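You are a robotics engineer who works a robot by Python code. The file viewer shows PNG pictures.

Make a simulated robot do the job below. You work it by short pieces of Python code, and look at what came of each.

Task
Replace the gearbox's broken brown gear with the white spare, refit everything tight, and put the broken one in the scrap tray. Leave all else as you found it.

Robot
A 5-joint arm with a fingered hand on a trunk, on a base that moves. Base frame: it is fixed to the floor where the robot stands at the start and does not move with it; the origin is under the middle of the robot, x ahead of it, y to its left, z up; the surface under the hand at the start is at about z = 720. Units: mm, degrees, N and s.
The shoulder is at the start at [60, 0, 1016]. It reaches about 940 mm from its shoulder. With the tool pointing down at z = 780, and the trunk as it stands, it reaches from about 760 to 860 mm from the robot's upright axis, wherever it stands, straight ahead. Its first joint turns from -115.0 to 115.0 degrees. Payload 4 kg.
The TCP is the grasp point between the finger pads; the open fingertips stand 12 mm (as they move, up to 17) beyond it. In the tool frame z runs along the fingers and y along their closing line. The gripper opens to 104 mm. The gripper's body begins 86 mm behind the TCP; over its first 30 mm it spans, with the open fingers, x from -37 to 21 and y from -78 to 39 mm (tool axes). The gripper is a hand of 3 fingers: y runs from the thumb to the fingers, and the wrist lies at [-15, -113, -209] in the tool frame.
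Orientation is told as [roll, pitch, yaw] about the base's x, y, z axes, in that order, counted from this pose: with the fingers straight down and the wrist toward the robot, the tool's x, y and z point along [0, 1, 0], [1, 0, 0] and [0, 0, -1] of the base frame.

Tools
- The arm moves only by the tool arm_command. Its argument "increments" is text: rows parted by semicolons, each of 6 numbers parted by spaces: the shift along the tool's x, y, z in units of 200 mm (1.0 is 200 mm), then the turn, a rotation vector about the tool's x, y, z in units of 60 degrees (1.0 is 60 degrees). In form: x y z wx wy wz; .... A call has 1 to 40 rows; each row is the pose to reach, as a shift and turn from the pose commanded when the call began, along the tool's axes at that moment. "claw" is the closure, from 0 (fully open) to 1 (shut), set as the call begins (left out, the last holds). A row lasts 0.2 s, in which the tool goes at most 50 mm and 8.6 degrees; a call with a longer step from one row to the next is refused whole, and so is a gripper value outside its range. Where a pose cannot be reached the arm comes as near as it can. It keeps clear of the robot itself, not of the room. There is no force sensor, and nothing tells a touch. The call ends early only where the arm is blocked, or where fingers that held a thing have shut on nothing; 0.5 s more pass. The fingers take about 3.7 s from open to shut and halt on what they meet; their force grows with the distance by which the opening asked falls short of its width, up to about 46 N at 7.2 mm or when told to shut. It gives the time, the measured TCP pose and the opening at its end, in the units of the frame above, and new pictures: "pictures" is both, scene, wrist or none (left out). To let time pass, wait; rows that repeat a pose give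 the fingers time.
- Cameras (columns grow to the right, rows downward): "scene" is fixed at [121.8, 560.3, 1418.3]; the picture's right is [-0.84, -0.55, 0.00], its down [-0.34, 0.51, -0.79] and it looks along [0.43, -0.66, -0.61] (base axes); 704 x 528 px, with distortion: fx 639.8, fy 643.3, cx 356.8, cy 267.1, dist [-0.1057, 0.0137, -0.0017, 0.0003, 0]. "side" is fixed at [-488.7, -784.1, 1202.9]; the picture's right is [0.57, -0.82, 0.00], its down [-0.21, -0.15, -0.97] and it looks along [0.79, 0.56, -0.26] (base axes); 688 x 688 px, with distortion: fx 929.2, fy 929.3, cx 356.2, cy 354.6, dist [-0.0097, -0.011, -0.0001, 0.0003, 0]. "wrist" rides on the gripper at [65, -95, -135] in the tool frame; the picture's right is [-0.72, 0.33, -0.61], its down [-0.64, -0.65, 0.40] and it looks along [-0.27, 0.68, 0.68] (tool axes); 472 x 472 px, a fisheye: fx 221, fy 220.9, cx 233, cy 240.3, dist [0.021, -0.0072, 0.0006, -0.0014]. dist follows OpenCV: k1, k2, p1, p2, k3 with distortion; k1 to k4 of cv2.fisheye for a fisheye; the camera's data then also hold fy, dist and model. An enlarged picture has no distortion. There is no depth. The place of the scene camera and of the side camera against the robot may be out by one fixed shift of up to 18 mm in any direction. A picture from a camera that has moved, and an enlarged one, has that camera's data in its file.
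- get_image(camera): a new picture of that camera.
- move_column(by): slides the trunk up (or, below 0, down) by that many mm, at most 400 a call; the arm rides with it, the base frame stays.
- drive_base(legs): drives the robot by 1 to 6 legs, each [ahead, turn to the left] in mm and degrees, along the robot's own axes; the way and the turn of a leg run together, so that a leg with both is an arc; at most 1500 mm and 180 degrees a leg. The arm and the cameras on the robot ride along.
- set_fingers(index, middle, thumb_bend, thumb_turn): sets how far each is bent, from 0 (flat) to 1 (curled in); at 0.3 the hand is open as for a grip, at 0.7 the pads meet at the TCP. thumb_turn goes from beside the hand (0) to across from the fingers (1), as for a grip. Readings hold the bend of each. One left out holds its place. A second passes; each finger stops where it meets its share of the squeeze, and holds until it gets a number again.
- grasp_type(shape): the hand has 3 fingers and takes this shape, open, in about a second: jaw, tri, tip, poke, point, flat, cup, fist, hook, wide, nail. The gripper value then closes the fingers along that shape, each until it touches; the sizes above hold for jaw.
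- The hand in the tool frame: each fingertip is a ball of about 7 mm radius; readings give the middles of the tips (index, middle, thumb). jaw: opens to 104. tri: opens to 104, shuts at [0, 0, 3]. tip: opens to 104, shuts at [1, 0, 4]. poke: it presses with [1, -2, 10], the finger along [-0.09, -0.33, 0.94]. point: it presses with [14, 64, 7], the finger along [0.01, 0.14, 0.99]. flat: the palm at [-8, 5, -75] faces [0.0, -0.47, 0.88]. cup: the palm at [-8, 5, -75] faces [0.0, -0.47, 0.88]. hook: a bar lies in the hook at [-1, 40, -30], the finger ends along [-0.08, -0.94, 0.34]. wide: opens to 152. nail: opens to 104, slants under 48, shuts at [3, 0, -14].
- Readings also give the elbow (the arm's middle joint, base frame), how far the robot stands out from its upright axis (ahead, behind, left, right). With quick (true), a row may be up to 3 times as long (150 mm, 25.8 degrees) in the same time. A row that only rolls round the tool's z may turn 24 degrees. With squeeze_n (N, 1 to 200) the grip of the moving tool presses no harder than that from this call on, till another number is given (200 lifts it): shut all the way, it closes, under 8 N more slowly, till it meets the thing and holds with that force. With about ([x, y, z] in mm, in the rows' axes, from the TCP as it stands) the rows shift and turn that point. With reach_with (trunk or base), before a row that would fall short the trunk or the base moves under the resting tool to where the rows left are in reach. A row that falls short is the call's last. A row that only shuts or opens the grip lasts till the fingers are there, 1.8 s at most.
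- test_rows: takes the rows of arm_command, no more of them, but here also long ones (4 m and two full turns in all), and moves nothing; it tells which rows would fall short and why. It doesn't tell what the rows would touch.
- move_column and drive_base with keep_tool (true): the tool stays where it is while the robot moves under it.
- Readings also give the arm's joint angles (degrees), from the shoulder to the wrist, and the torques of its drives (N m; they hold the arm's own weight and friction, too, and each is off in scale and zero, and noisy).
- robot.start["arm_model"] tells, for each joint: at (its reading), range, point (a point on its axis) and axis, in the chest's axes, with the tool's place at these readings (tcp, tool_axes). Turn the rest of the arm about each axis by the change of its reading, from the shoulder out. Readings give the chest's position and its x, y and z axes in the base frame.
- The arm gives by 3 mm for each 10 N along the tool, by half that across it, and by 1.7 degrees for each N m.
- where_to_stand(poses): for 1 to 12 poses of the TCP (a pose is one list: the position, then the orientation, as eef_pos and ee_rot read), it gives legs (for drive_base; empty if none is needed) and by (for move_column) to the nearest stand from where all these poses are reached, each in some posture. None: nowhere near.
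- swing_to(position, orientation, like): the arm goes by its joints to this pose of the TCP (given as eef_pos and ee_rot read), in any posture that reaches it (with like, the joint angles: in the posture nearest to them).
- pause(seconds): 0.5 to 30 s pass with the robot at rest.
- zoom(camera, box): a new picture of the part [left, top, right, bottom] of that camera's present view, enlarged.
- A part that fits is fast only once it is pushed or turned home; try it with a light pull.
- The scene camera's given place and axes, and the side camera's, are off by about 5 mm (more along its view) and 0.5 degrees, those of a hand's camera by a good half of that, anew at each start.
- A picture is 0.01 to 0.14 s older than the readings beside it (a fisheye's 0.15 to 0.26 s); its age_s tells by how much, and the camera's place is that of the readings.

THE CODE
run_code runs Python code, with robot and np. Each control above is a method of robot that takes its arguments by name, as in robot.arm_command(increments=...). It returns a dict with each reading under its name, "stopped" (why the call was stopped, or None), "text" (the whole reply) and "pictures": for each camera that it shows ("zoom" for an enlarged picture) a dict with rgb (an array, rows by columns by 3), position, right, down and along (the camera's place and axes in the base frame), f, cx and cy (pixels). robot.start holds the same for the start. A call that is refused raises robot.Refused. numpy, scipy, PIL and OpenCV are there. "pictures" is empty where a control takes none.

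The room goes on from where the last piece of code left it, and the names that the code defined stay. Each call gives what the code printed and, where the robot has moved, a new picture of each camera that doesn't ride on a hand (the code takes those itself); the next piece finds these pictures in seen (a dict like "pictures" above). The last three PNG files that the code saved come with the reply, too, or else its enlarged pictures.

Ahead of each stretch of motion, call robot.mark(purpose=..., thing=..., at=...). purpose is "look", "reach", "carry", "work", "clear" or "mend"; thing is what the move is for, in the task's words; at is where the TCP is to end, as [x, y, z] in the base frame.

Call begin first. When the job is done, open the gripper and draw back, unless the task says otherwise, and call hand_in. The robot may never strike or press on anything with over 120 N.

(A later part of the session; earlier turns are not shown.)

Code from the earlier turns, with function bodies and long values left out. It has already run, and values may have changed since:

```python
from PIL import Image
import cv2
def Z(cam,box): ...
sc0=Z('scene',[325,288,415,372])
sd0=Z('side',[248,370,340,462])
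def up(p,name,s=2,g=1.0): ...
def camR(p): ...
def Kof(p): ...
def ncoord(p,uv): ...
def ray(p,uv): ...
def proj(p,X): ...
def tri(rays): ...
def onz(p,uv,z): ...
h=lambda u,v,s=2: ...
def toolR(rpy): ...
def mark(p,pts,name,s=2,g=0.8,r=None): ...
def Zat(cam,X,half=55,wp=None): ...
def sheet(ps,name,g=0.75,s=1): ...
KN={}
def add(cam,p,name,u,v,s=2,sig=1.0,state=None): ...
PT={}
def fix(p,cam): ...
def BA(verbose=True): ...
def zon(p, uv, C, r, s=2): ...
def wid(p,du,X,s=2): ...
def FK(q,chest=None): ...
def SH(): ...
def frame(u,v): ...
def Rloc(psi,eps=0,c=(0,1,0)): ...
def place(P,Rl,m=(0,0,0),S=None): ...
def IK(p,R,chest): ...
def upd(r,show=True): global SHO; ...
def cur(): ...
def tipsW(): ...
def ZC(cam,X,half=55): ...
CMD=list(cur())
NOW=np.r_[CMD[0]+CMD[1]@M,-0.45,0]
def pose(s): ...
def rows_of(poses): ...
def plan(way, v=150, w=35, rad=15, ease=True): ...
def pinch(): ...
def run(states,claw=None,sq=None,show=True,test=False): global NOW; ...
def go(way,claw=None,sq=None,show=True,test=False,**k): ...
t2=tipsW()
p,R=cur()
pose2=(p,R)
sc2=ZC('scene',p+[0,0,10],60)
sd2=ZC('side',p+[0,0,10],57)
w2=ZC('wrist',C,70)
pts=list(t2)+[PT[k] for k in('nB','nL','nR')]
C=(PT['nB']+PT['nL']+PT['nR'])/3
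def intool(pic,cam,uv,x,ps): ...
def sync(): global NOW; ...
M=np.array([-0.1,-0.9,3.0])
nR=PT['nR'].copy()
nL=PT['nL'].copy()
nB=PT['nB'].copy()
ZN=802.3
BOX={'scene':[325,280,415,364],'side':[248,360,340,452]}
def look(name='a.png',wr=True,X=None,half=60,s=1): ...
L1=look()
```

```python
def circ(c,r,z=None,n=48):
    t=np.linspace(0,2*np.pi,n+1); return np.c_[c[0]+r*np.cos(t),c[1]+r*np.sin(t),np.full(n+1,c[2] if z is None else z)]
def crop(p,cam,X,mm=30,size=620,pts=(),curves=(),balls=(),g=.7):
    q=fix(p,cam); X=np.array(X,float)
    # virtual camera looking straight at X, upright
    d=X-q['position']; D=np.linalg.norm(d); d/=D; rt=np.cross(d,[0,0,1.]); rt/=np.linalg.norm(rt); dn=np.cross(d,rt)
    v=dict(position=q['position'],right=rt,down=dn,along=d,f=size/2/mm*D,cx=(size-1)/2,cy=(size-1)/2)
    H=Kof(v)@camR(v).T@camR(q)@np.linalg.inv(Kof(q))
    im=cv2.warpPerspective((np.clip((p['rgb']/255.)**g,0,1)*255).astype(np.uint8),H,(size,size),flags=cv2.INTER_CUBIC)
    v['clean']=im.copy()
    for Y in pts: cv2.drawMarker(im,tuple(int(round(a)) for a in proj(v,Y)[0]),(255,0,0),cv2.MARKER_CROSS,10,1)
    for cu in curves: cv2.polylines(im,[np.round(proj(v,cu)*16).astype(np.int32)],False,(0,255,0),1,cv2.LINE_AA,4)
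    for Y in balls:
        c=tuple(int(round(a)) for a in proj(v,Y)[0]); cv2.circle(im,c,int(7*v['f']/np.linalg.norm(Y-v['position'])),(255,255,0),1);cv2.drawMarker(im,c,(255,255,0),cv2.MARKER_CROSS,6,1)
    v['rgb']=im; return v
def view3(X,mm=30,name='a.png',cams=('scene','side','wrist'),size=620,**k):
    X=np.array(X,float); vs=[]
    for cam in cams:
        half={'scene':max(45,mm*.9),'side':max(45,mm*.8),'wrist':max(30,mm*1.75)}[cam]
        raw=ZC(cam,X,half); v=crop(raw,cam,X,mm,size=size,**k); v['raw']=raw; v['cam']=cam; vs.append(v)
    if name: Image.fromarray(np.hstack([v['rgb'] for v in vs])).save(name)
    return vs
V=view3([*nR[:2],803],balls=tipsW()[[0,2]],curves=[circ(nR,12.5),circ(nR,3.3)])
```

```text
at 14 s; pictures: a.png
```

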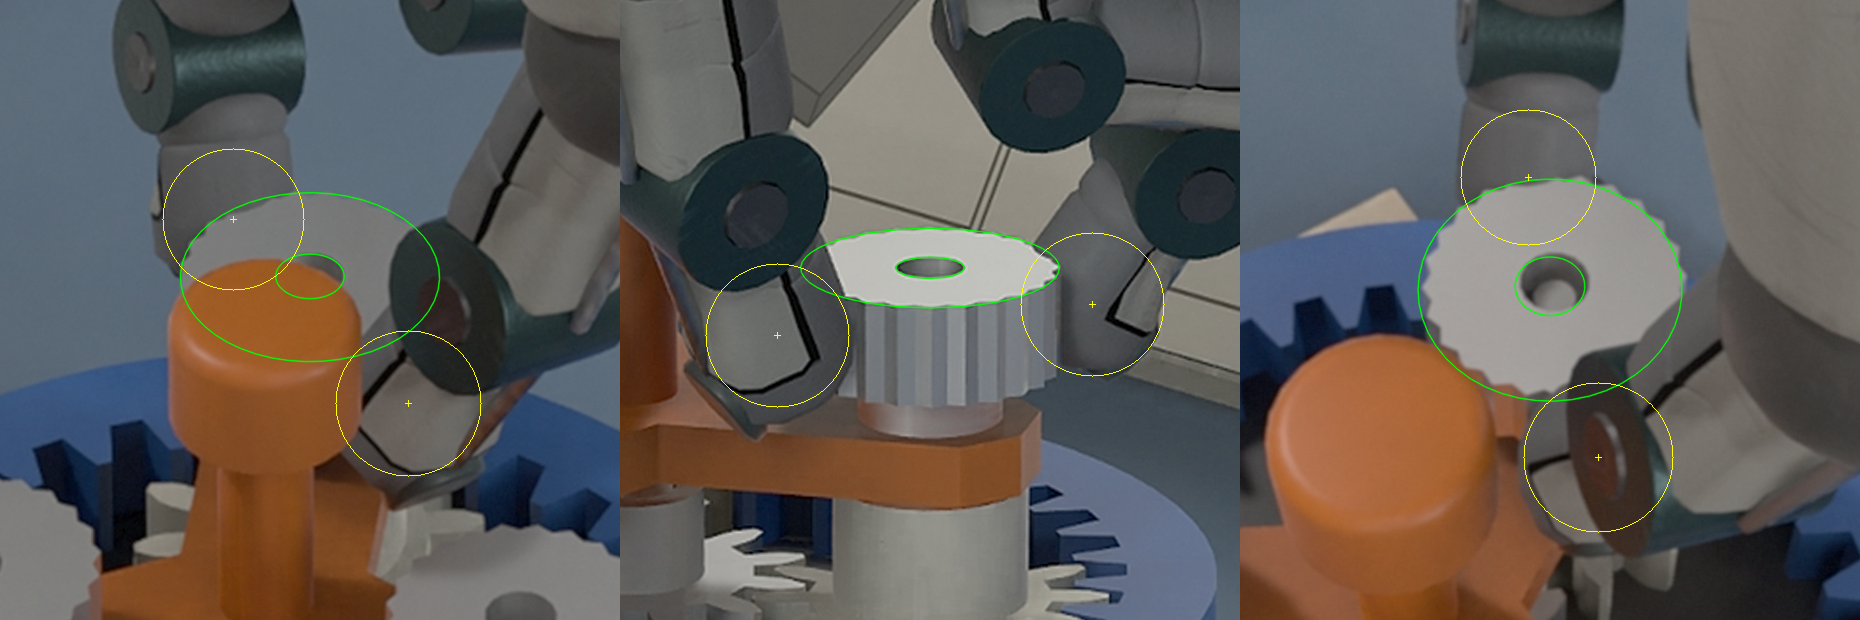

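```python
def setM(m):
    global M
    M=np.array(m,float); NOW[:3]=CMD[0]+CMD[1]@M
def shift(a,b,box):
    # sub-pixel shift of picture b against a within box (x0,y0,x1,y1)
    x0,y0,x1,y1=box; ga=cv2.cvtColor(a,cv2.COLOR_RGB2GRAY).astype(np.float32); gb=cv2.cvtColor(b,cv2.COLOR_RGB2GRAY).astype(np.float32)
    r=cv2.matchTemplate(gb,ga[y0:y1,x0:x1],cv2.TM_CCOEFF_NORMED); _,mx,_,(u,v)=cv2.minMaxLoc(r)
    f=lambda l,c,r_:(l-r_)/(2*(l-2*c+r_))
    try: du=f(*r[v,u-1:u+2]);dv=f(*r[v-1:v+2,u])
    except Exception: du=dv=0
    return np.array([u+du-x0,v+dv-y0]),mx
def moved(X,cam='side',ref=None,hw=(5,2.2),raw=None,mm=20):
    ref=ref if ref is not None else (sd0 if cam=='side' else sc0)
    raw=raw if raw is not None else Z(cam,BOX[cam])
    a=crop(ref,cam,X,mm,size=mm*20)['clean']; b=crop(raw,cam,X,mm,size=mm*20)['clean']; c=mm*10
    d,q=shift(a,b,(int(c-hw[0]*10),int(c-hw[1]*10),int(c+hw[0]*10),int(c+hw[1]*10)))
    return np.array([d[0]/10,-d[1]/10/(0.95 if cam=='side' else 1),q])
def status():
    raw=Z('side',BOX['side']); rs=Z('scene',BOX['scene'])
    print(' side (right,up,q): nR',moved(nR,raw=raw),'nB',moved(nB,raw=raw),'| scene nL',moved(nL,'scene',raw=rs,hw=(5,4)),'nB',moved(nB,'scene',raw=rs,hw=(5,4)))
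status()
setM([0.6,0,3.0])
robot.mark(purpose='work',thing='right nut of the gearbox',at=[float(nR[0]),float(nR[1]),805])
go([[nR[0]+1,nR[1]+.6,ZN+.1,0]],w=25)
status()
V=view3([*nR[:2],803],balls=tipsW()[[0,2]],curves=[circ(nR,3.3)])
```

```text
side (right,up,q): nR [ 0.   -0.01  0.99] nB [ 0.   -0.01  0.99] | scene nL [-0.01  0.    0.99] nB [ 0.   -0.01  0.99]
t 15.9 stop None err [-1.1 -1.3  1.2] [ 0.18 -0.22 -0.28] w 17.7 pinch [475.2  -31.68 803.05] tips [0.6, 16.8, 3.7] [1.2, -17.0, 3.4] tq [-0.87, -14.42, -7.69, -1.33, -0.04]
 side (right,up,q): nR [0.02 0.04 0.8 ] nB [ 0.02 -0.01  0.99] | scene nL [-0.01 -0.01  0.99] nB [ 0.   -0.    0.99]
at 16 s; pictures: scene, side, a.png
```

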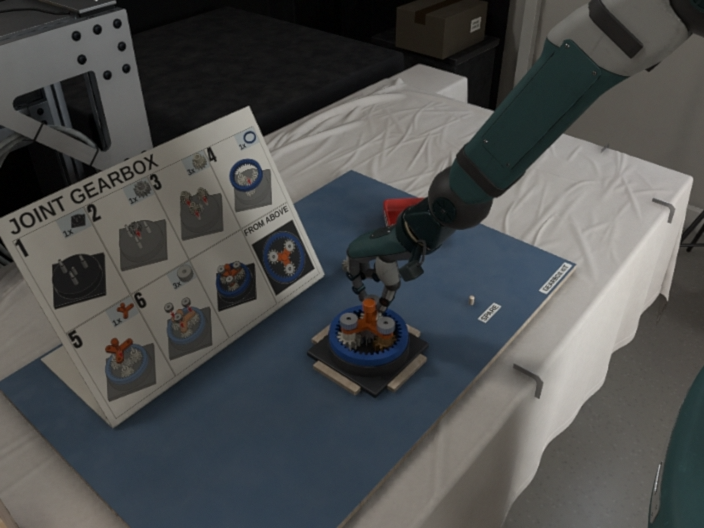

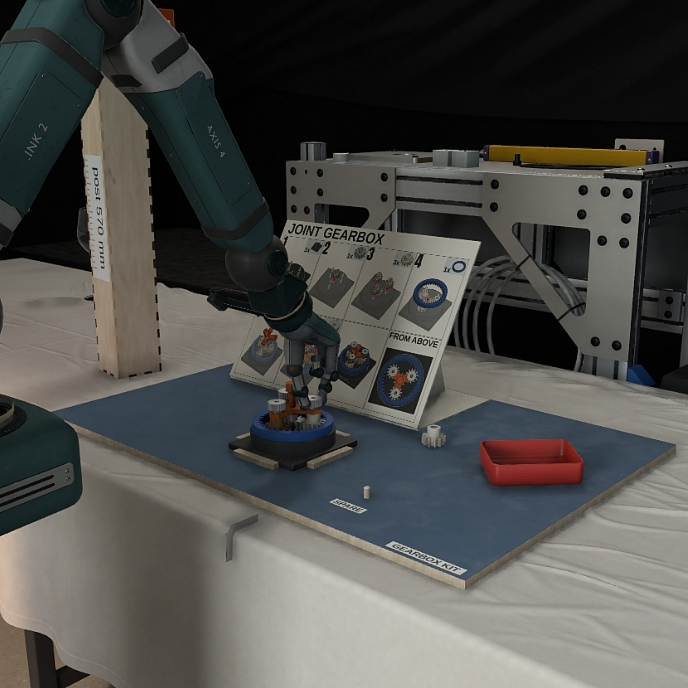

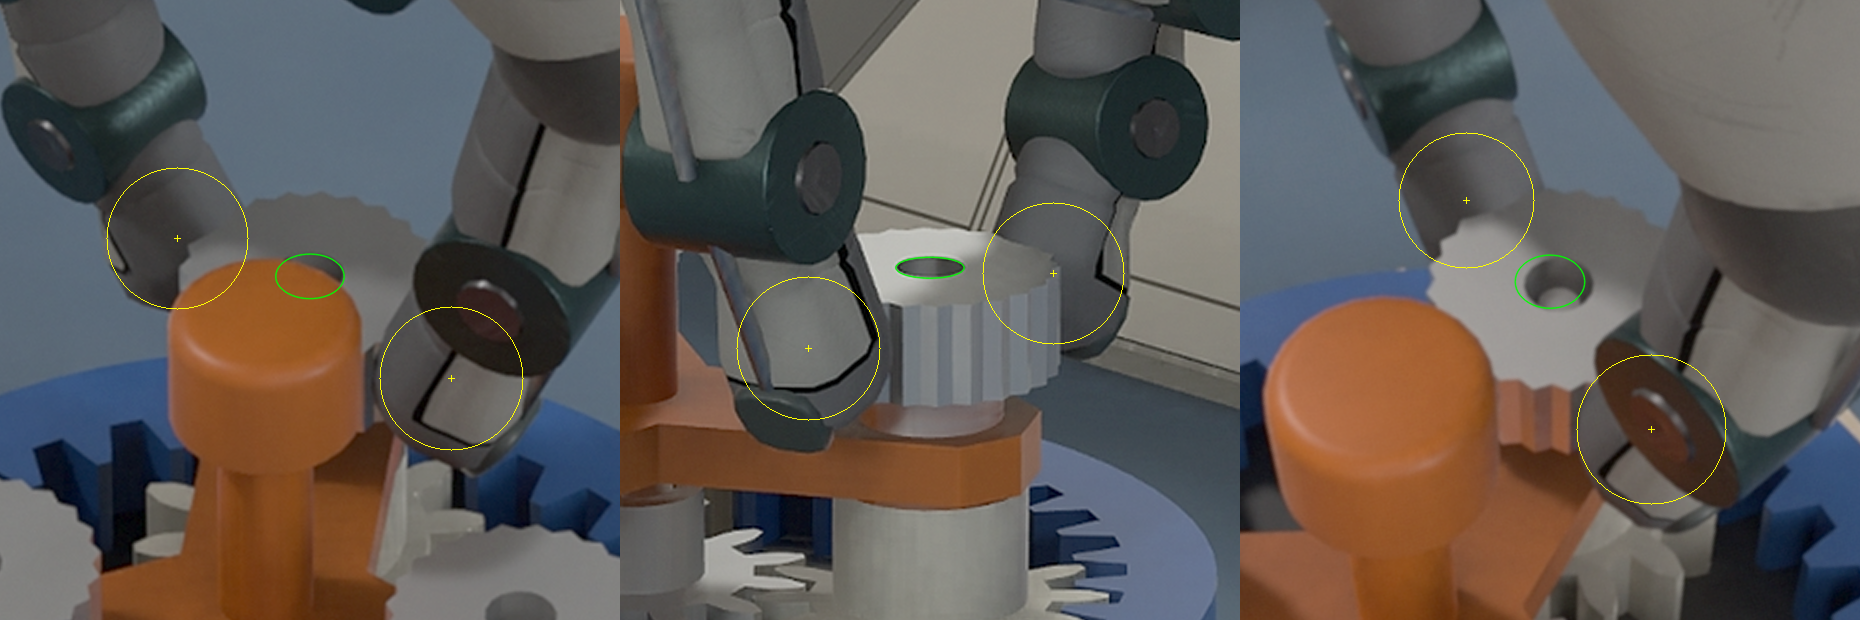

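```python
def sample(p,cam,X):
    uv=proj(fix(p,cam),X.reshape(-1,3)).astype(np.float32).reshape(*X.shape[:-1],2)
    return cv2.remap(p['rgb'],uv[...,0],uv[...,1],cv2.INTER_CUBIC)
def unwrap(p,cam,c,r,z0,z1,a0,a1,k=6):
    a=np.radians(np.arange(a0*k,a1*k)/k); z=np.arange(z1,z0,-.1)
    X=np.stack(np.broadcast_arrays(c[0]+r*np.cos(a)[None],c[1]+r*np.sin(a)[None],z[:,None]),-1); return sample(p,cam,X)
def topview(p,cam,c,z,mm=20,k=12):
    g=(np.arange(2*mm*k)+.5)/k-mm
    X=np.stack(np.broadcast_arrays(c[0]-g[:,None],c[1]-g[None],np.array(float(z))),-1); return sample(p,cam,X)
now=Z('side',BOX['side'])
ims=[unwrap(q,'side',nR,12.3,795,810,150,290,8) for q in(sd0,L1[1],now)]
Image.fromarray(np.vstack(ims)).save('a.png')
```

```text
at 16 s; pictures: a.png
```

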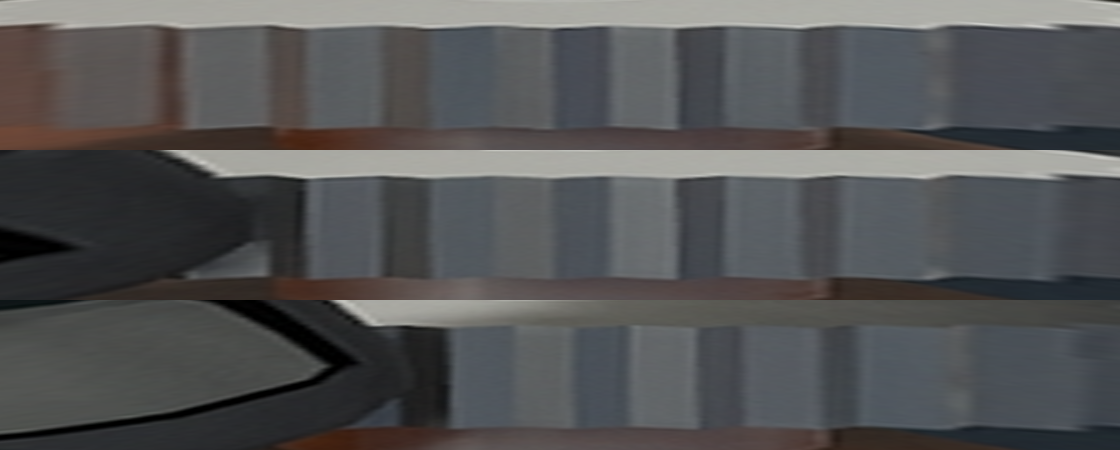

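```python
Vprev=V
go([[nR[0]+1,nR[1]+.8,ZN-.3,35]],w=30)
status()
V=view3([*nR[:2],803],balls=tipsW()[[0,2]],curves=[circ(nR,3.3)])
now2=Z('side',BOX['side'])
Image.fromarray(np.vstack([unwrap(q,'side',nR,12.3,795,810,150,300,8) for q in(sd0,now,now2)])).save('b.png')
```

```text
t 18.9 stop None err [-1.66 -0.79  1.64] [ 0.01 -0.11  0.  ] w 17.7 pinch [474.8  -31.54 803.21] tips [0.6, 16.8, 3.7] [0.6, -16.9, 3.3] tq [-1.58, -13.03, -5.66, -0.95, -0.11]
 side (right,up,q): nR [-2.98 14.41  0.48] nB [0.01 0.   0.86] | scene nL [-0.03 -0.01  0.99] nB [-0.   -0.03  0.94]
at 19 s; pictures: scene, side, a.png, b.png
```

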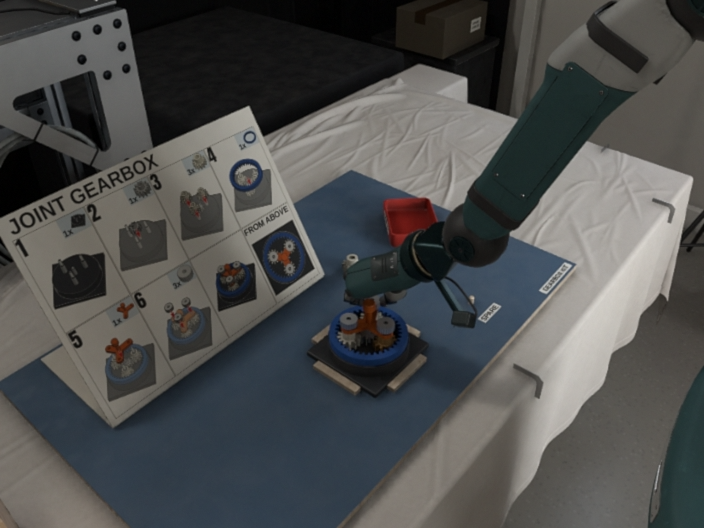

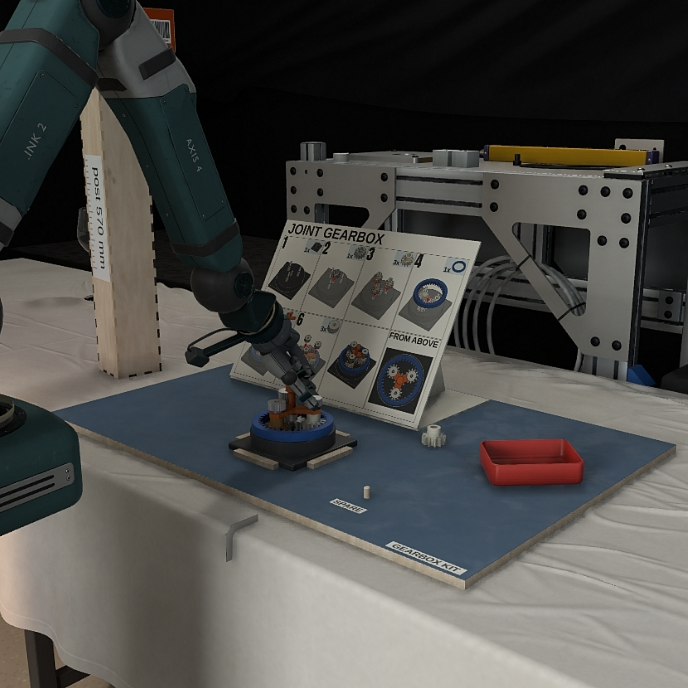

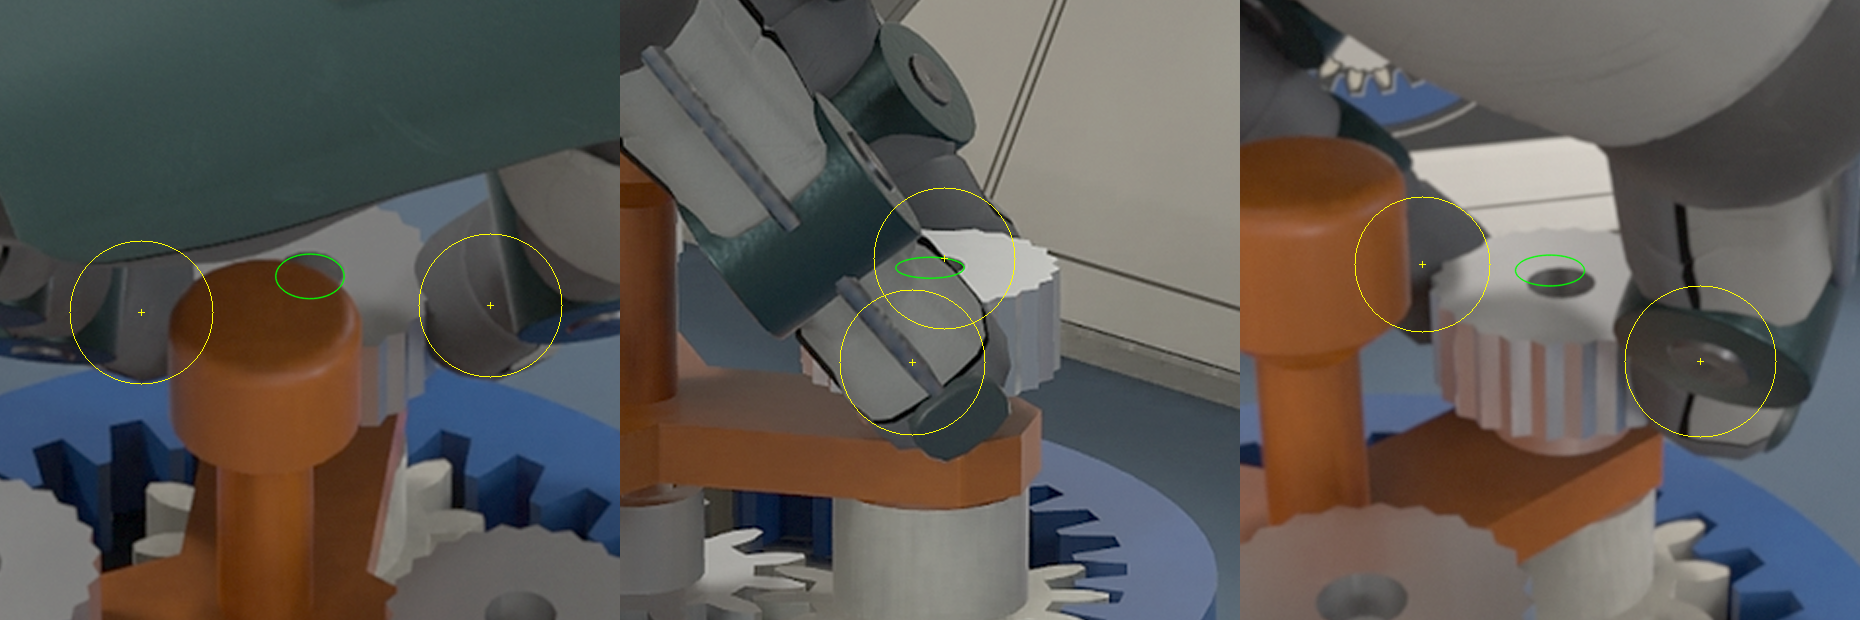

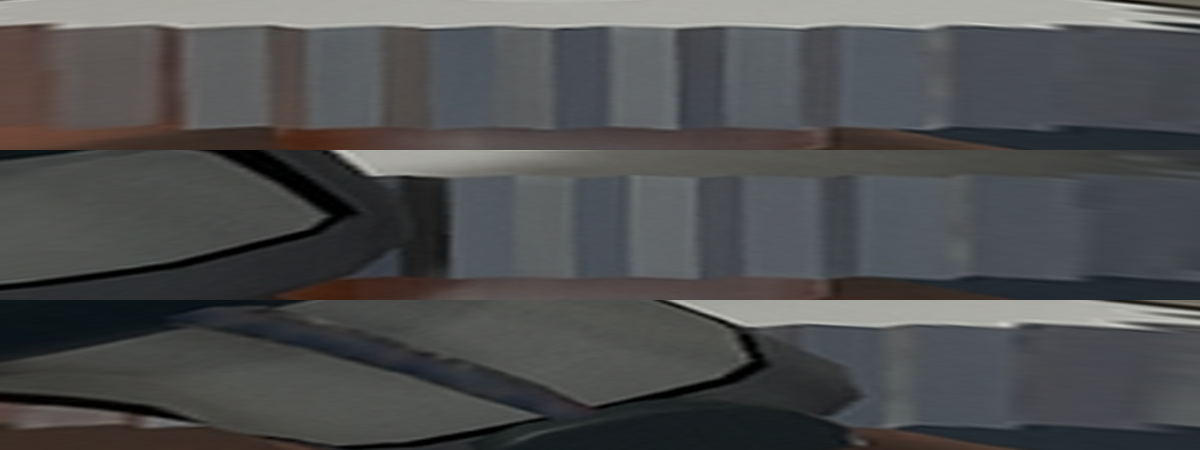

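```python
def edgez(p,c,a0,a1,z0,z1,r=12.3,cam='side'):
    u=unwrap(p,cam,c,r,z0,z1,a0,a1,4).astype(float).mean(2); pr=u.mean(1); z=np.arange(z1,z0,-.1)
    lo=pr[-4:].mean();hi=pr[:4].mean(); f=(pr-lo)/(hi-lo); return z1-(f.sum()-.5)*.1
for q in (sd0,L1[1],now,now2):
    print('front top',round(edgez(q,nR,248,278,805.5,809.5),3),'back top',round(edgez(q,nR,-25,20,805.5,809.5),3),'bottom',round(edgez(q,nR,272,287,795.5,799.5),3))
Image.fromarray(np.hstack([crop(q,'side',nR+[4,-6,-5],10,600,curves=[circ(nR,12.5),circ(nR,12.5,797.3)])['rgb'] for q in(sd0,now,now2)])).save('a.png')
```

```text
front top 807.348 back top 807.239 bottom 797.185
front top 807.351 back top 806.902 bottom 797.241
front top 806.993 back top 807.1 bottom 797.203
front top 807.466 back top 807.344 bottom 797.37
at 19 s; pictures: a.png
```

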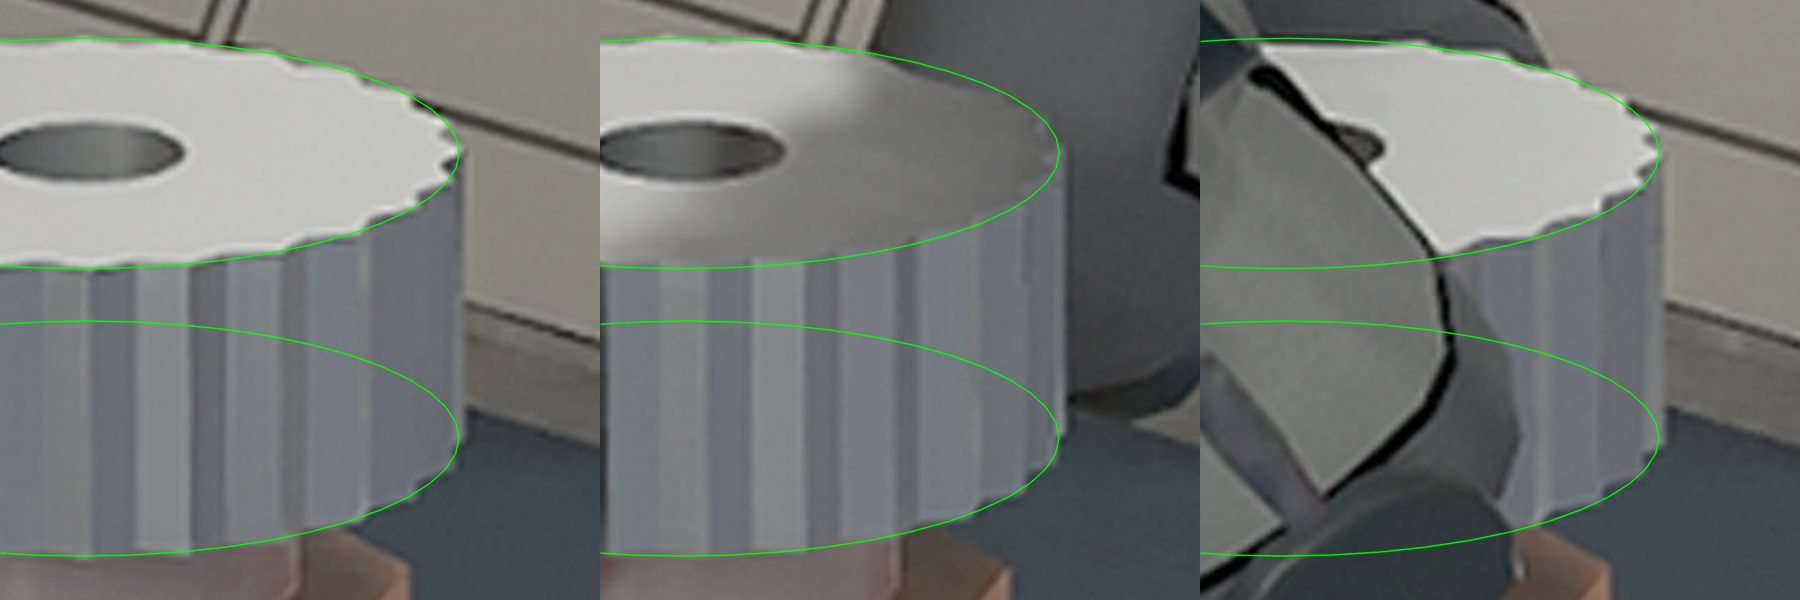

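```python
def handpts(g):
    # g: half distance of the two tips; spheres (x,y,z,r) in the tool frame
    e=g-16.8; S=[]
    def cap(a,b,r,n=6):
        for t in np.linspace(0,1,n): S.append([*(np.array(a)*(1-t)+np.array(b)*t),r])
    def disc(c,r,hw):
        for a in np.linspace(0,2*np.pi,12,endpoint=False):
            for x in(-hw,0,hw): S.append([c[0]+x,c[1]+r*np.cos(a),c[2]+r*np.sin(a),0])
    T=(0.5,-g-.5,2.3);IP=(0,-28.5-.74*e,-18-.12*e);MP=(0,-36-.35*e,-51)
    cap(T,IP,7.7);cap(IP,MP,8.8);disc(IP,8.3,9.5);cap(MP,MP,11.7,1);cap((0,-40,-68),(0,-43,-105),15);cap((0,-g-3,7),(0,-g-3,7),4,1)
    I=(.6,g+.5,2.3);D=(3,26+.67*e,-11.5-.18*e);Pp=(6,33+.3*e,-36-.2*e)
    cap(I,D,6.7);cap(D,Pp,7);disc(D,7,8);disc(Pp,7.7,9);cap(Pp,(13,25,-78),8.5)
    cap((-9.6,-4.3,-49),(-10,3,-33),7);cap((-10,3,-33),(-10,32.6,-30.5),7.3);disc((-10,3,-33),7.2,8.3);disc((-10,32.6,-30.5),7.8,9);cap((-10,32.6,-30.5),(-10,30,-78),8.5)
    cap((0,20,-95),(-10,-60,-130),24);cap((65,-95,-135),(70,-110,-150),28,2)
    return np.array(S)
def dcyl(X,c,r,z0,z1):
    a=np.hypot(X[:,0]-c[0],X[:,1]-c[1])-r; b=np.maximum(z0-X[:,2],X[:,2]-z1)
    return np.where((a<0)&(b<0),np.maximum(a,b),np.hypot(np.maximum(a,0),np.maximum(b,0)))
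def clear(s,g,nuts,ps=None):
    p,R=pose(s) if ps is None else ps; H=handpts(g); X=H[:,:3]@R.T+p
    ob={'knob':dcyl(X,C,9,814.5,828),'stem':dcyl(X,C,4.5,790,816),'ring':dcyl(X,C,57,700,774),'mat':X[:,2]-732}
    for i,n in enumerate(nuts): ob['nut%d'%i]=dcyl(X,n,12.6,797,808)
    ob['arm']=np.min([dcyl(X,C+(n-C)*t,9.5,786,792.3) for n in(nB,nL,nR) for t in np.linspace(0,1,7)],axis=0)
    k=min(ob,key=lambda k:(ob[k]-H[:,3]).min()); return round((ob[k]-H[:,3]).min(),1),k
for nm,n,oth in(('R',nR,[nB,nL]),('L',nL,[nB]),('B',nB,[])):
    for eps in(0,-8):
        print(nm,eps,' '.join('%d:%.0f%s'%(ps,*(lambda c:(c[0],c[1][0]))(min(clear([n[0],n[1],803,ps,eps],g,oth) for g in(17,22)))) for ps in range(-50,51,5)))
```

```text
R 0 -50:-4n -45:-2s -40:-1s -35:1s -30:2k -25:3a -20:3a -15:4a -10:4a -5:5a 0:5a 5:6a 10:6a 15:6a 20:6a 25:6a 30:6a 35:6a 40:2k 45:-2k 50:-8k
R -8 -50:-4s -45:-3k -40:-2k -35:-1k -30:1k -25:2k -20:4k -15:5a -10:5a -5:5a 0:5a 5:5a 10:5a 15:5a 20:5a 25:5a 30:5a 35:5a 40:5a 45:0n 50:-5k
L 0 -50:-4s -45:-11k -40:-11k -35:-8k -30:-6k -25:-4k -20:-1k -15:2k -10:5k -5:5a 0:5a 5:4a 10:3k 15:2k 20:1k 25:-1k 30:-2k 35:-3k 40:-4k 45:-4s 50:-6s
L -8 -50:-9k -45:-12k -40:-8k -35:-6k -30:-4k -25:-1k -20:2k -15:5k -10:5a -5:5a 0:5k 5:4k 10:3k 15:1k 20:-0k 25:-2k 30:-3k 35:-5k 40:-6k 45:-7k 50:-7k
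B 0 -50:5a -45:5a -40:5a -35:3k -30:-0k -25:-2k -20:-5k -15:-9k -10:-12k -5:-12k 0:-11k 5:-8k 10:-4k 15:-1k 20:2k 25:5a 30:5a 35:5a 40:5a 45:6a 50:6a
B -8 -50:3a -45:3a -40:2a -35:2a -30:0k -25:-2k -20:-6k -15:-10k -10:-12k -5:-12k 0:-11k 5:-7k 10:-4k 15:-3k 20:-1k 25:2a 30:2a 35:3a 40:3a 45:3a 50:4a
at 19 s; pictures: none, as the robot has not moved
```

```python
def rebase(off):
    CMD[0]=CMD[0]+np.array(off,float); NOW[:3]=CMD[0]+CMD[1]@M
rebase([-1.1,-0.8,0.3]); setM([0.4,-0.1,3.4])
def P5(n,z,psi=0,eps=0,dx=0,dy=0): return [n[0]+dx,n[1]+dy,z,psi,eps]
def check(way,g,nuts,**k):
    k=dict(k); k['v']=10;k['w']=10*k.get('w',35)/150
    st=plan(way,**k); print(' '.join('%.0f%s'%(lambda c:(c[0],c[1][0]))(clear(s,g,nuts)) for s in st))
way=[P5(nR,842,35,dy=-2),P5(nB,842,33,dx=-5,dy=6),P5(nB,815,28,dx=-2,dy=3),P5(nB,802.5,22)]
check(way,22.5,[nB,nL,nR],rad=15)
```

```text
3n 3n 3n 4n 5n 7n 10n 14n 16k 18k 18k 16k 13k 10k 8k 8k 8k 8k 9k 11k 12k 12k 11k 10k 9k 8k 7k 6k 5k 4n 4n 3n 3n 3n 3n 3n 3n 3n 3n 3n
at 19 s; pictures: none, as the robot has not moved
```

```python
def go(way,claw=None,sq=None,show=True,test=False,wait=0,**k):
    st=plan(way,**k)
    if wait: st=np.vstack([[NOW]*wait,st])
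    return run(st,claw,sq,show,test)
def mk(purpose,thing,s):
    s=np.r_[s,np.zeros(5-len(s))]; robot.mark(purpose=purpose,thing=thing,at=[round(float(v),1) for v in pose(s)[0]])
mk('reach','near nut of the gearbox',way[-1])
go(way,claw=.71,wait=1,v=80,rad=15)
status()
V=view3([*nB[:2],803],balls=tipsW()[[0,2]],curves=[circ(nB,3.3)])
```

```text
t 22.0 stop None err [-0.07 -1.33  2.74] [ 0.02  0.01 -0.13] w 30.4 pinch [433.32  -2.16 805.17] tips [0.0, 22.3, 4.0] [0.3, -22.8, 3.1] tq [0.11, -11.62, -5.15, -0.63, -0.18]
 side (right,up,q): nR [0.01 0.15 0.98] nB [ 10.25 -14.14   0.44] | scene nL [-0.04  0.01  0.99] nB [-0.01 -0.01  0.97]
at 22 s; pictures: scene, side, a.png
```

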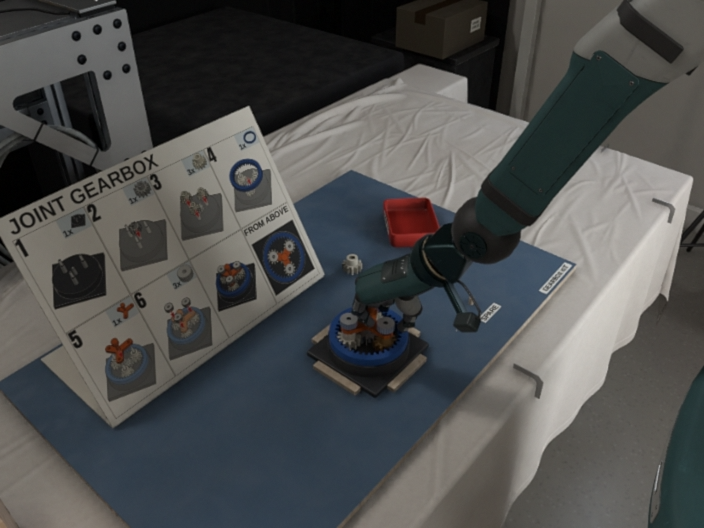

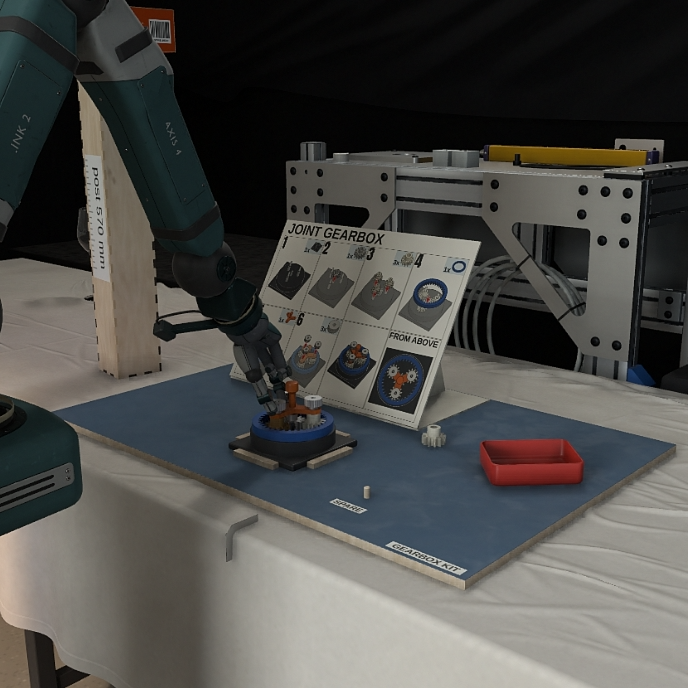

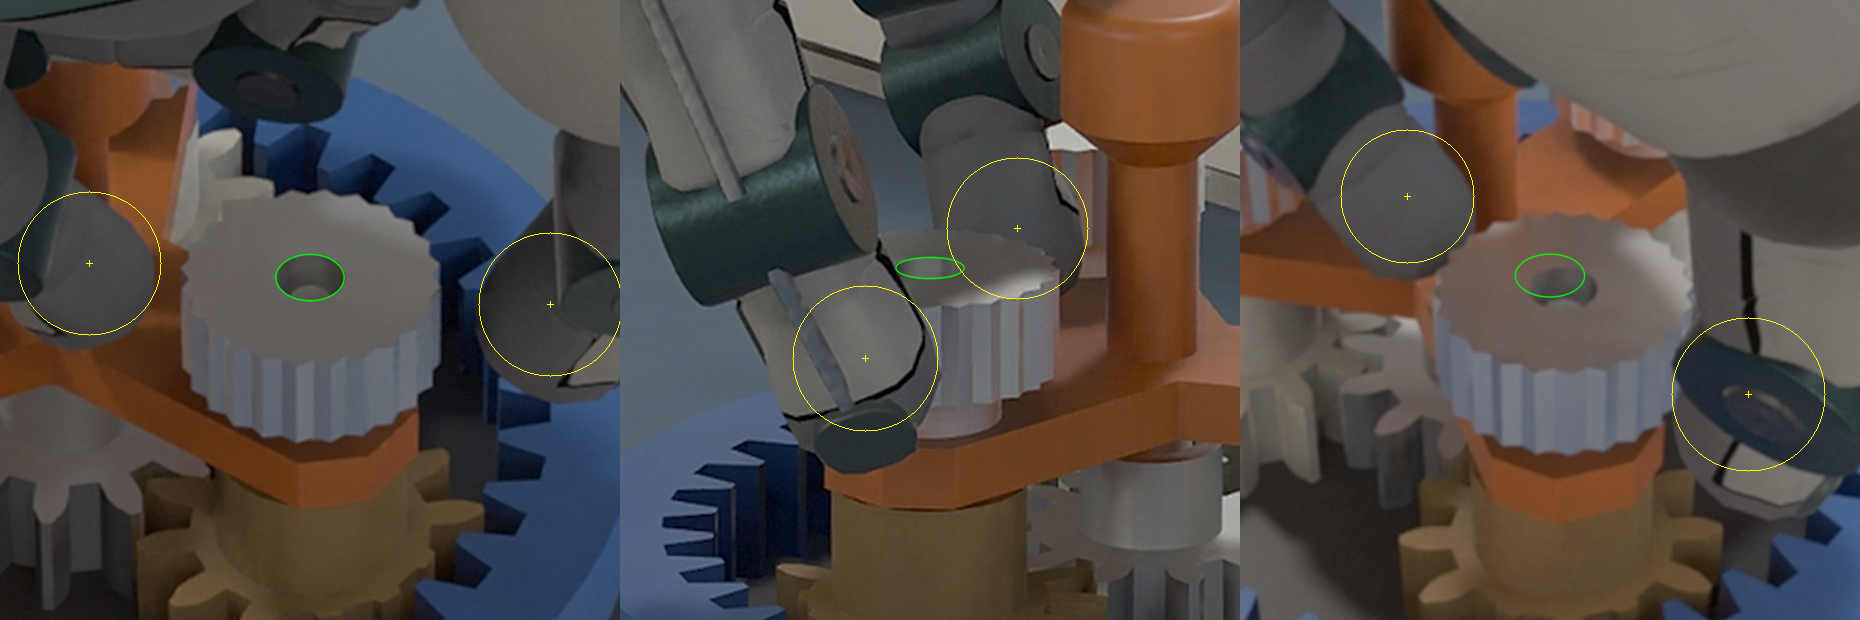

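```python
go([P5(nB,800.3,22,dy=.4)],v=30)
mk('work','near nut of the gearbox',P5(nB,802,46,-4))
go([P5(nB,800.3,46,-4,dy=.4)],claw=1,sq=15,wait=1,w=20)
status()
V=view3([*nB[:2],803],balls=tipsW()[[0,2]],curves=[circ(nB,3.3)])
```

```text
t 22.6 stop None err [ 0.03 -1.53  1.24] [ 0.02  0.01 -0.18] w 30.4 pinch [433.42  -1.96 801.47] tips [0.0, 22.3, 4.0] [0.3, -22.8, 3.1] tq [-0.05, -11.3, -5.26, -0.65, -0.15]
t 26.5 stop None err [-0.24 -1.75  1.99] [-0.09  0.21 -0.07] w 19.4 pinch [432.71  -1.86 802.3 ] tips [0.2, 15.9, 3.2] [1.1, -16.7, 3.1] tq [-0.88, -10.59, -3.19, -0.45, -0.06]
 side (right,up,q): nR [0.01 0.16 0.98] nB [-8.8  10.73  0.41] | scene nL [-0.04 -0.01  0.99] nB [-15.    -0.8    0.35]
at 26 s; pictures: scene, side, a.png
```

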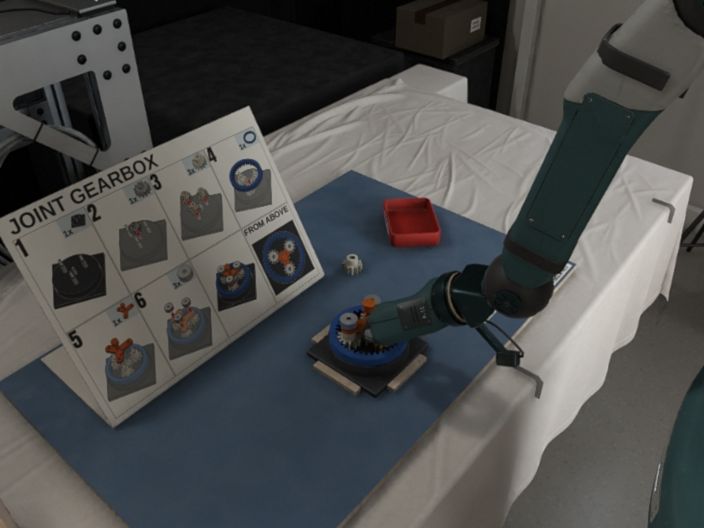

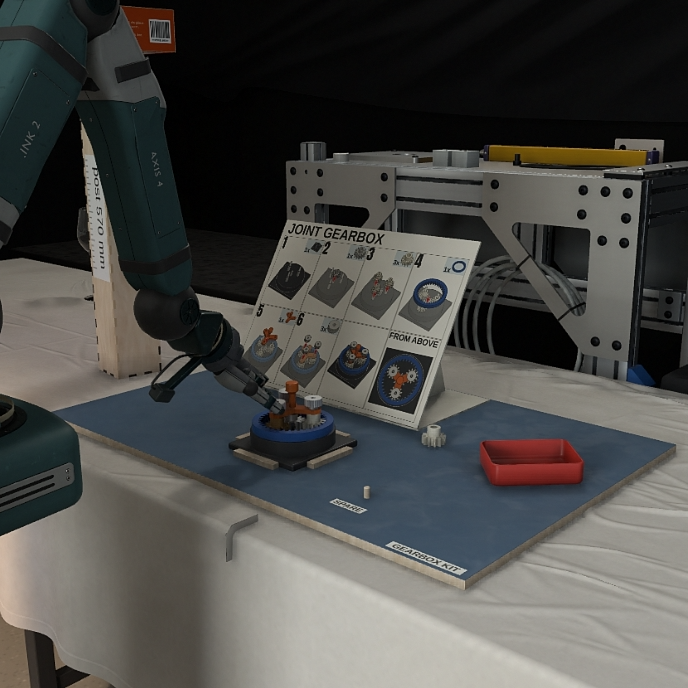

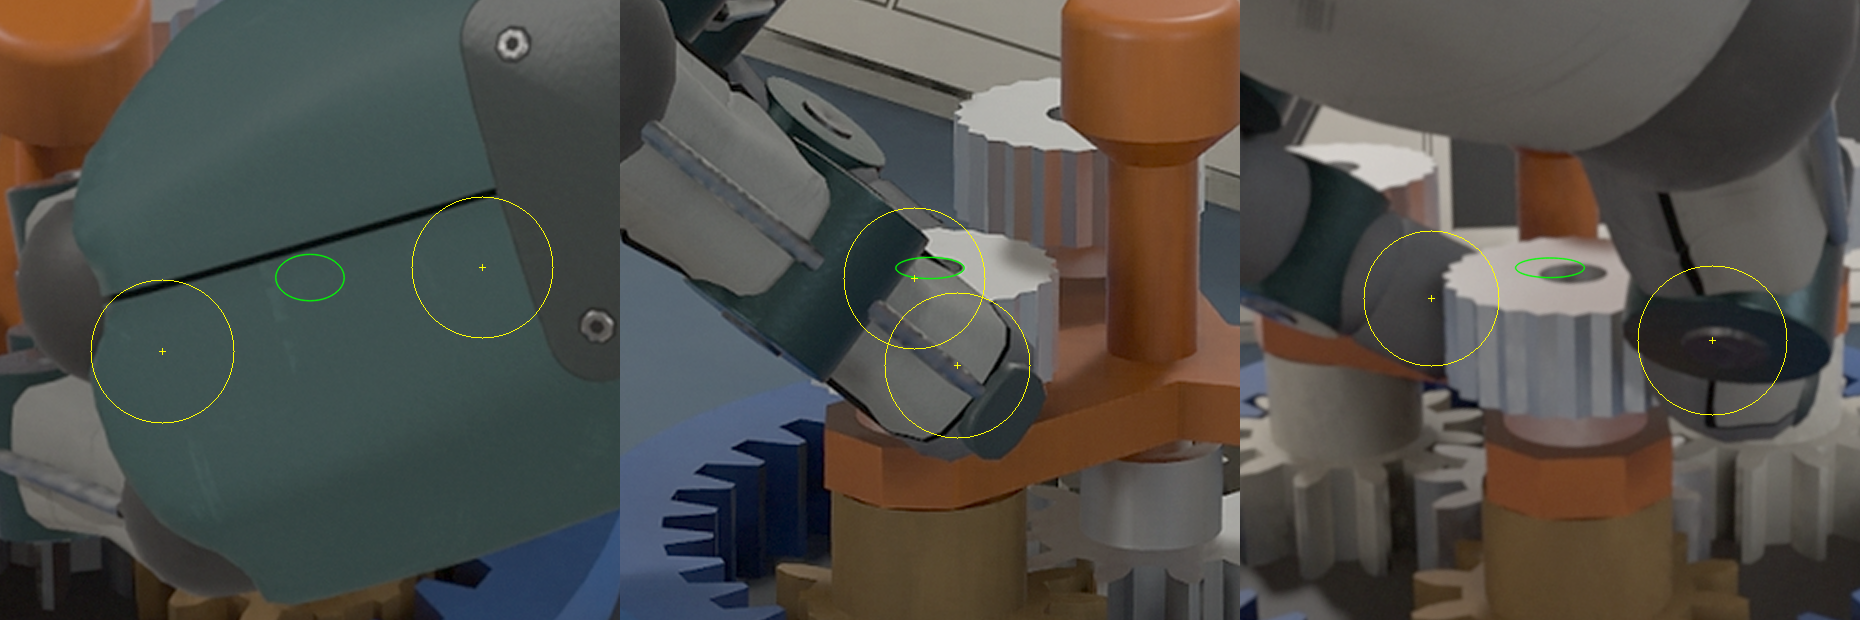

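```python
rebase([0,-.5,1.3])
way=[P5(nB,842,30,-2,dx=-5,dy=6),P5(nL,846,0,-3,dx=-3,dy=3),P5(nL,802.6,-11,-4)]
check(way,22.5,[nB,nL,nR],rad=18)
print([clear(P5(nL,802.6,p,-4),g,[nB,nR]) for p in(10,14,17) for g in(17,22.5)])
```

```text
3n 2n 2n 3n 4n 5n 7n 10n 11k 11k 11k 11k 12k 12k 13k 13k 14k 15k 15k 16k 18k 20k 21k 20k 19k 18k 18k 17k 16k 14k 13k 12k 12k 9n 6n 4n 3n 3n 3n 2n
[(np.float64(3.1), 'knob'), (np.float64(3.7), 'knob'), (np.float64(2.1), 'knob'), (np.float64(2.8), 'knob'), (np.float64(1.4), 'knob'), (np.float64(1.8), 'knob')]
at 26 s; pictures: none, as the robot has not moved
```

```python
mk('reach','left nut of the gearbox',way[-1])
go(way,claw=.71,wait=1,v=80,w=30,rad=18)
status()
V=view3([*nL[:2],808],balls=tipsW()[[0,2]],curves=[circ(nL,3.3)])
```

```text
t 32.8 stop None err [-0.67  0.55 -0.9 ] [-0.12  0.02  0.29] w 28.8 pinch [479.52  21.14 801.71] tips [-0.3, 21.8, 4.0] [1.3, -23.5, 2.9] tq [-0.05, -13.55, -6.15, -0.5, -0.17]
 side (right,up,q): nR [0.01 0.16 0.96] nB [-8.85  4.01  0.51] | scene nL [-0.04 -0.02  0.99] nB [0.01 0.01 0.94]
at 33 s; pictures: scene, side, a.png
```

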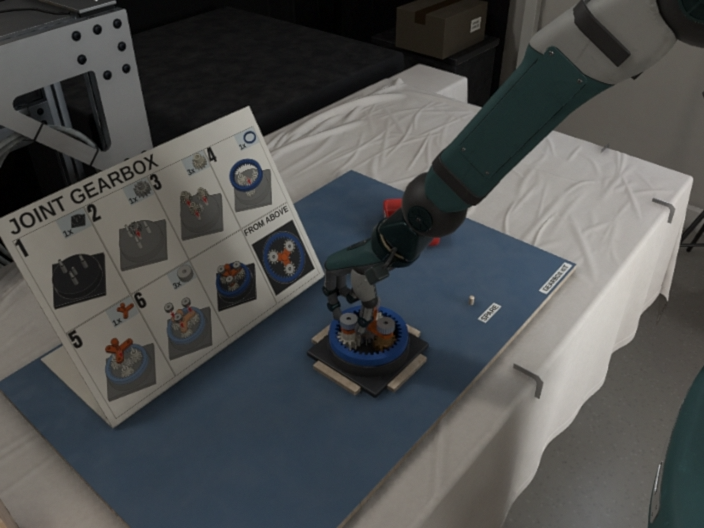

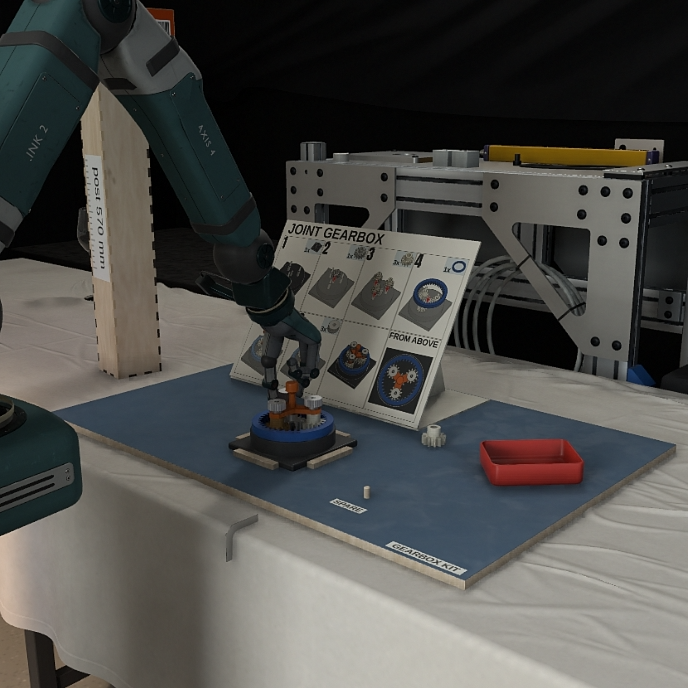

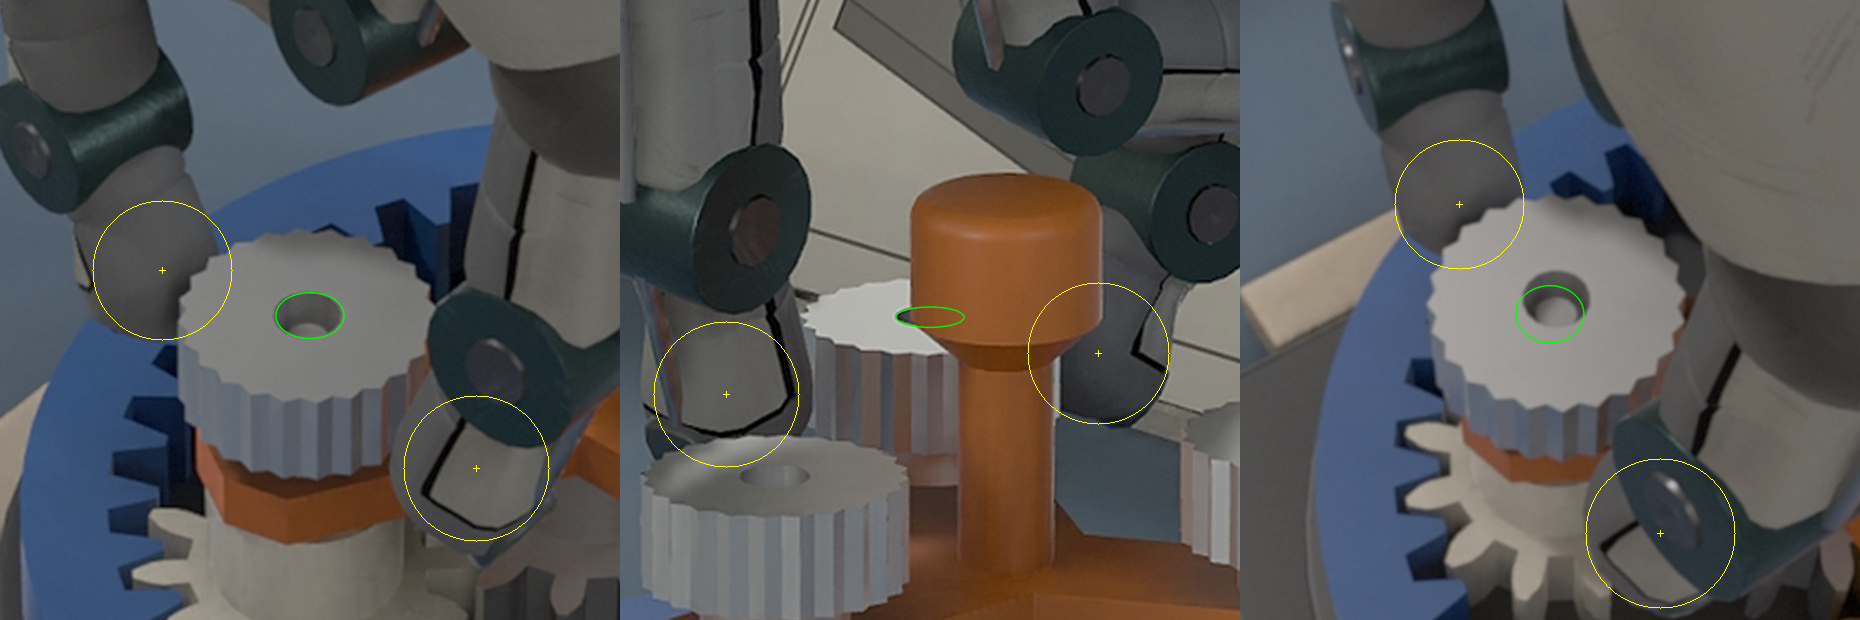

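```python
mk('work','left nut of the gearbox',P5(nL,803,15))
go([P5(nL,803,15,0,dx=.5)],claw=1,sq=15,wait=1,w=25)
status()
V=view3([*nL[:2],808],balls=tipsW()[[0,2]],curves=[circ(nL,3.3)])
def phase(p,cam,c,z,a0=0,a1=360):
    # angle (mod 15) of the knurl ridges, from the outline of the top face
    a=np.radians(np.arange(a0,a1,.5)); r=np.array([11.9,12.1,12.3,12.5])
    X=np.stack(np.broadcast_arrays(c[0]+r[:,None]*np.cos(a),c[1]+r[:,None]*np.sin(a),np.array(float(z))),-1)
    s=sample(p,cam,X).astype(float); f=(s[...,0]-s[...,2]).mean(0) if cam=='scene' else s.mean((0,2))
    f=f-cv2.blur(f[None],(30,1))[0]; F=(f*np.exp(24j*a)).mean(); return round(np.degrees(np.angle(F))/24%15,1),round(abs(F),2)
rs=Z('scene',BOX['scene'])
for nm,n in(('B',nB),('L',nL)): print(nm,phase(sc0,'scene',n,807.3,75,165),phase(rs,'scene',n,807.35,75,165))
print('R',phase(sd0,'side',nR,807.3,180,270),phase(Z('side',BOX['side']),'side',nR,807.45,180,270),'B',phase(sd0,'side',nB,807.3,180,270))
```

```text
t 36.3 stop None err [-0.02 -1.06  0.49] [ 0.02  0.11 -0.19] w 17.2 pinch [481.13  19.62 802.9 ] tips [1.0, 16.2, 4.7] [0.8, -16.7, 3.1] tq [0.23, -15.07, -7.29, -1.04, -0.13]
 side (right,up,q): nR [0.01 0.16 0.98] nB [11.41  3.38  0.5 ] | scene nL [-0.02  0.03  0.92] nB [-0.   -0.02  0.89]
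B (np.float64(8.2), np.float64(2.5)) (np.float64(6.0), np.float64(2.29))
L (np.float64(9.0), np.float64(2.35)) (np.float64(9.4), np.float64(2.16))
R (np.float64(8.8), np.float64(15.5)) (np.float64(4.1), np.float64(16.05)) B (np.float64(8.0), np.float64(14.9))
at 36 s; pictures: scene, side, a.png
```

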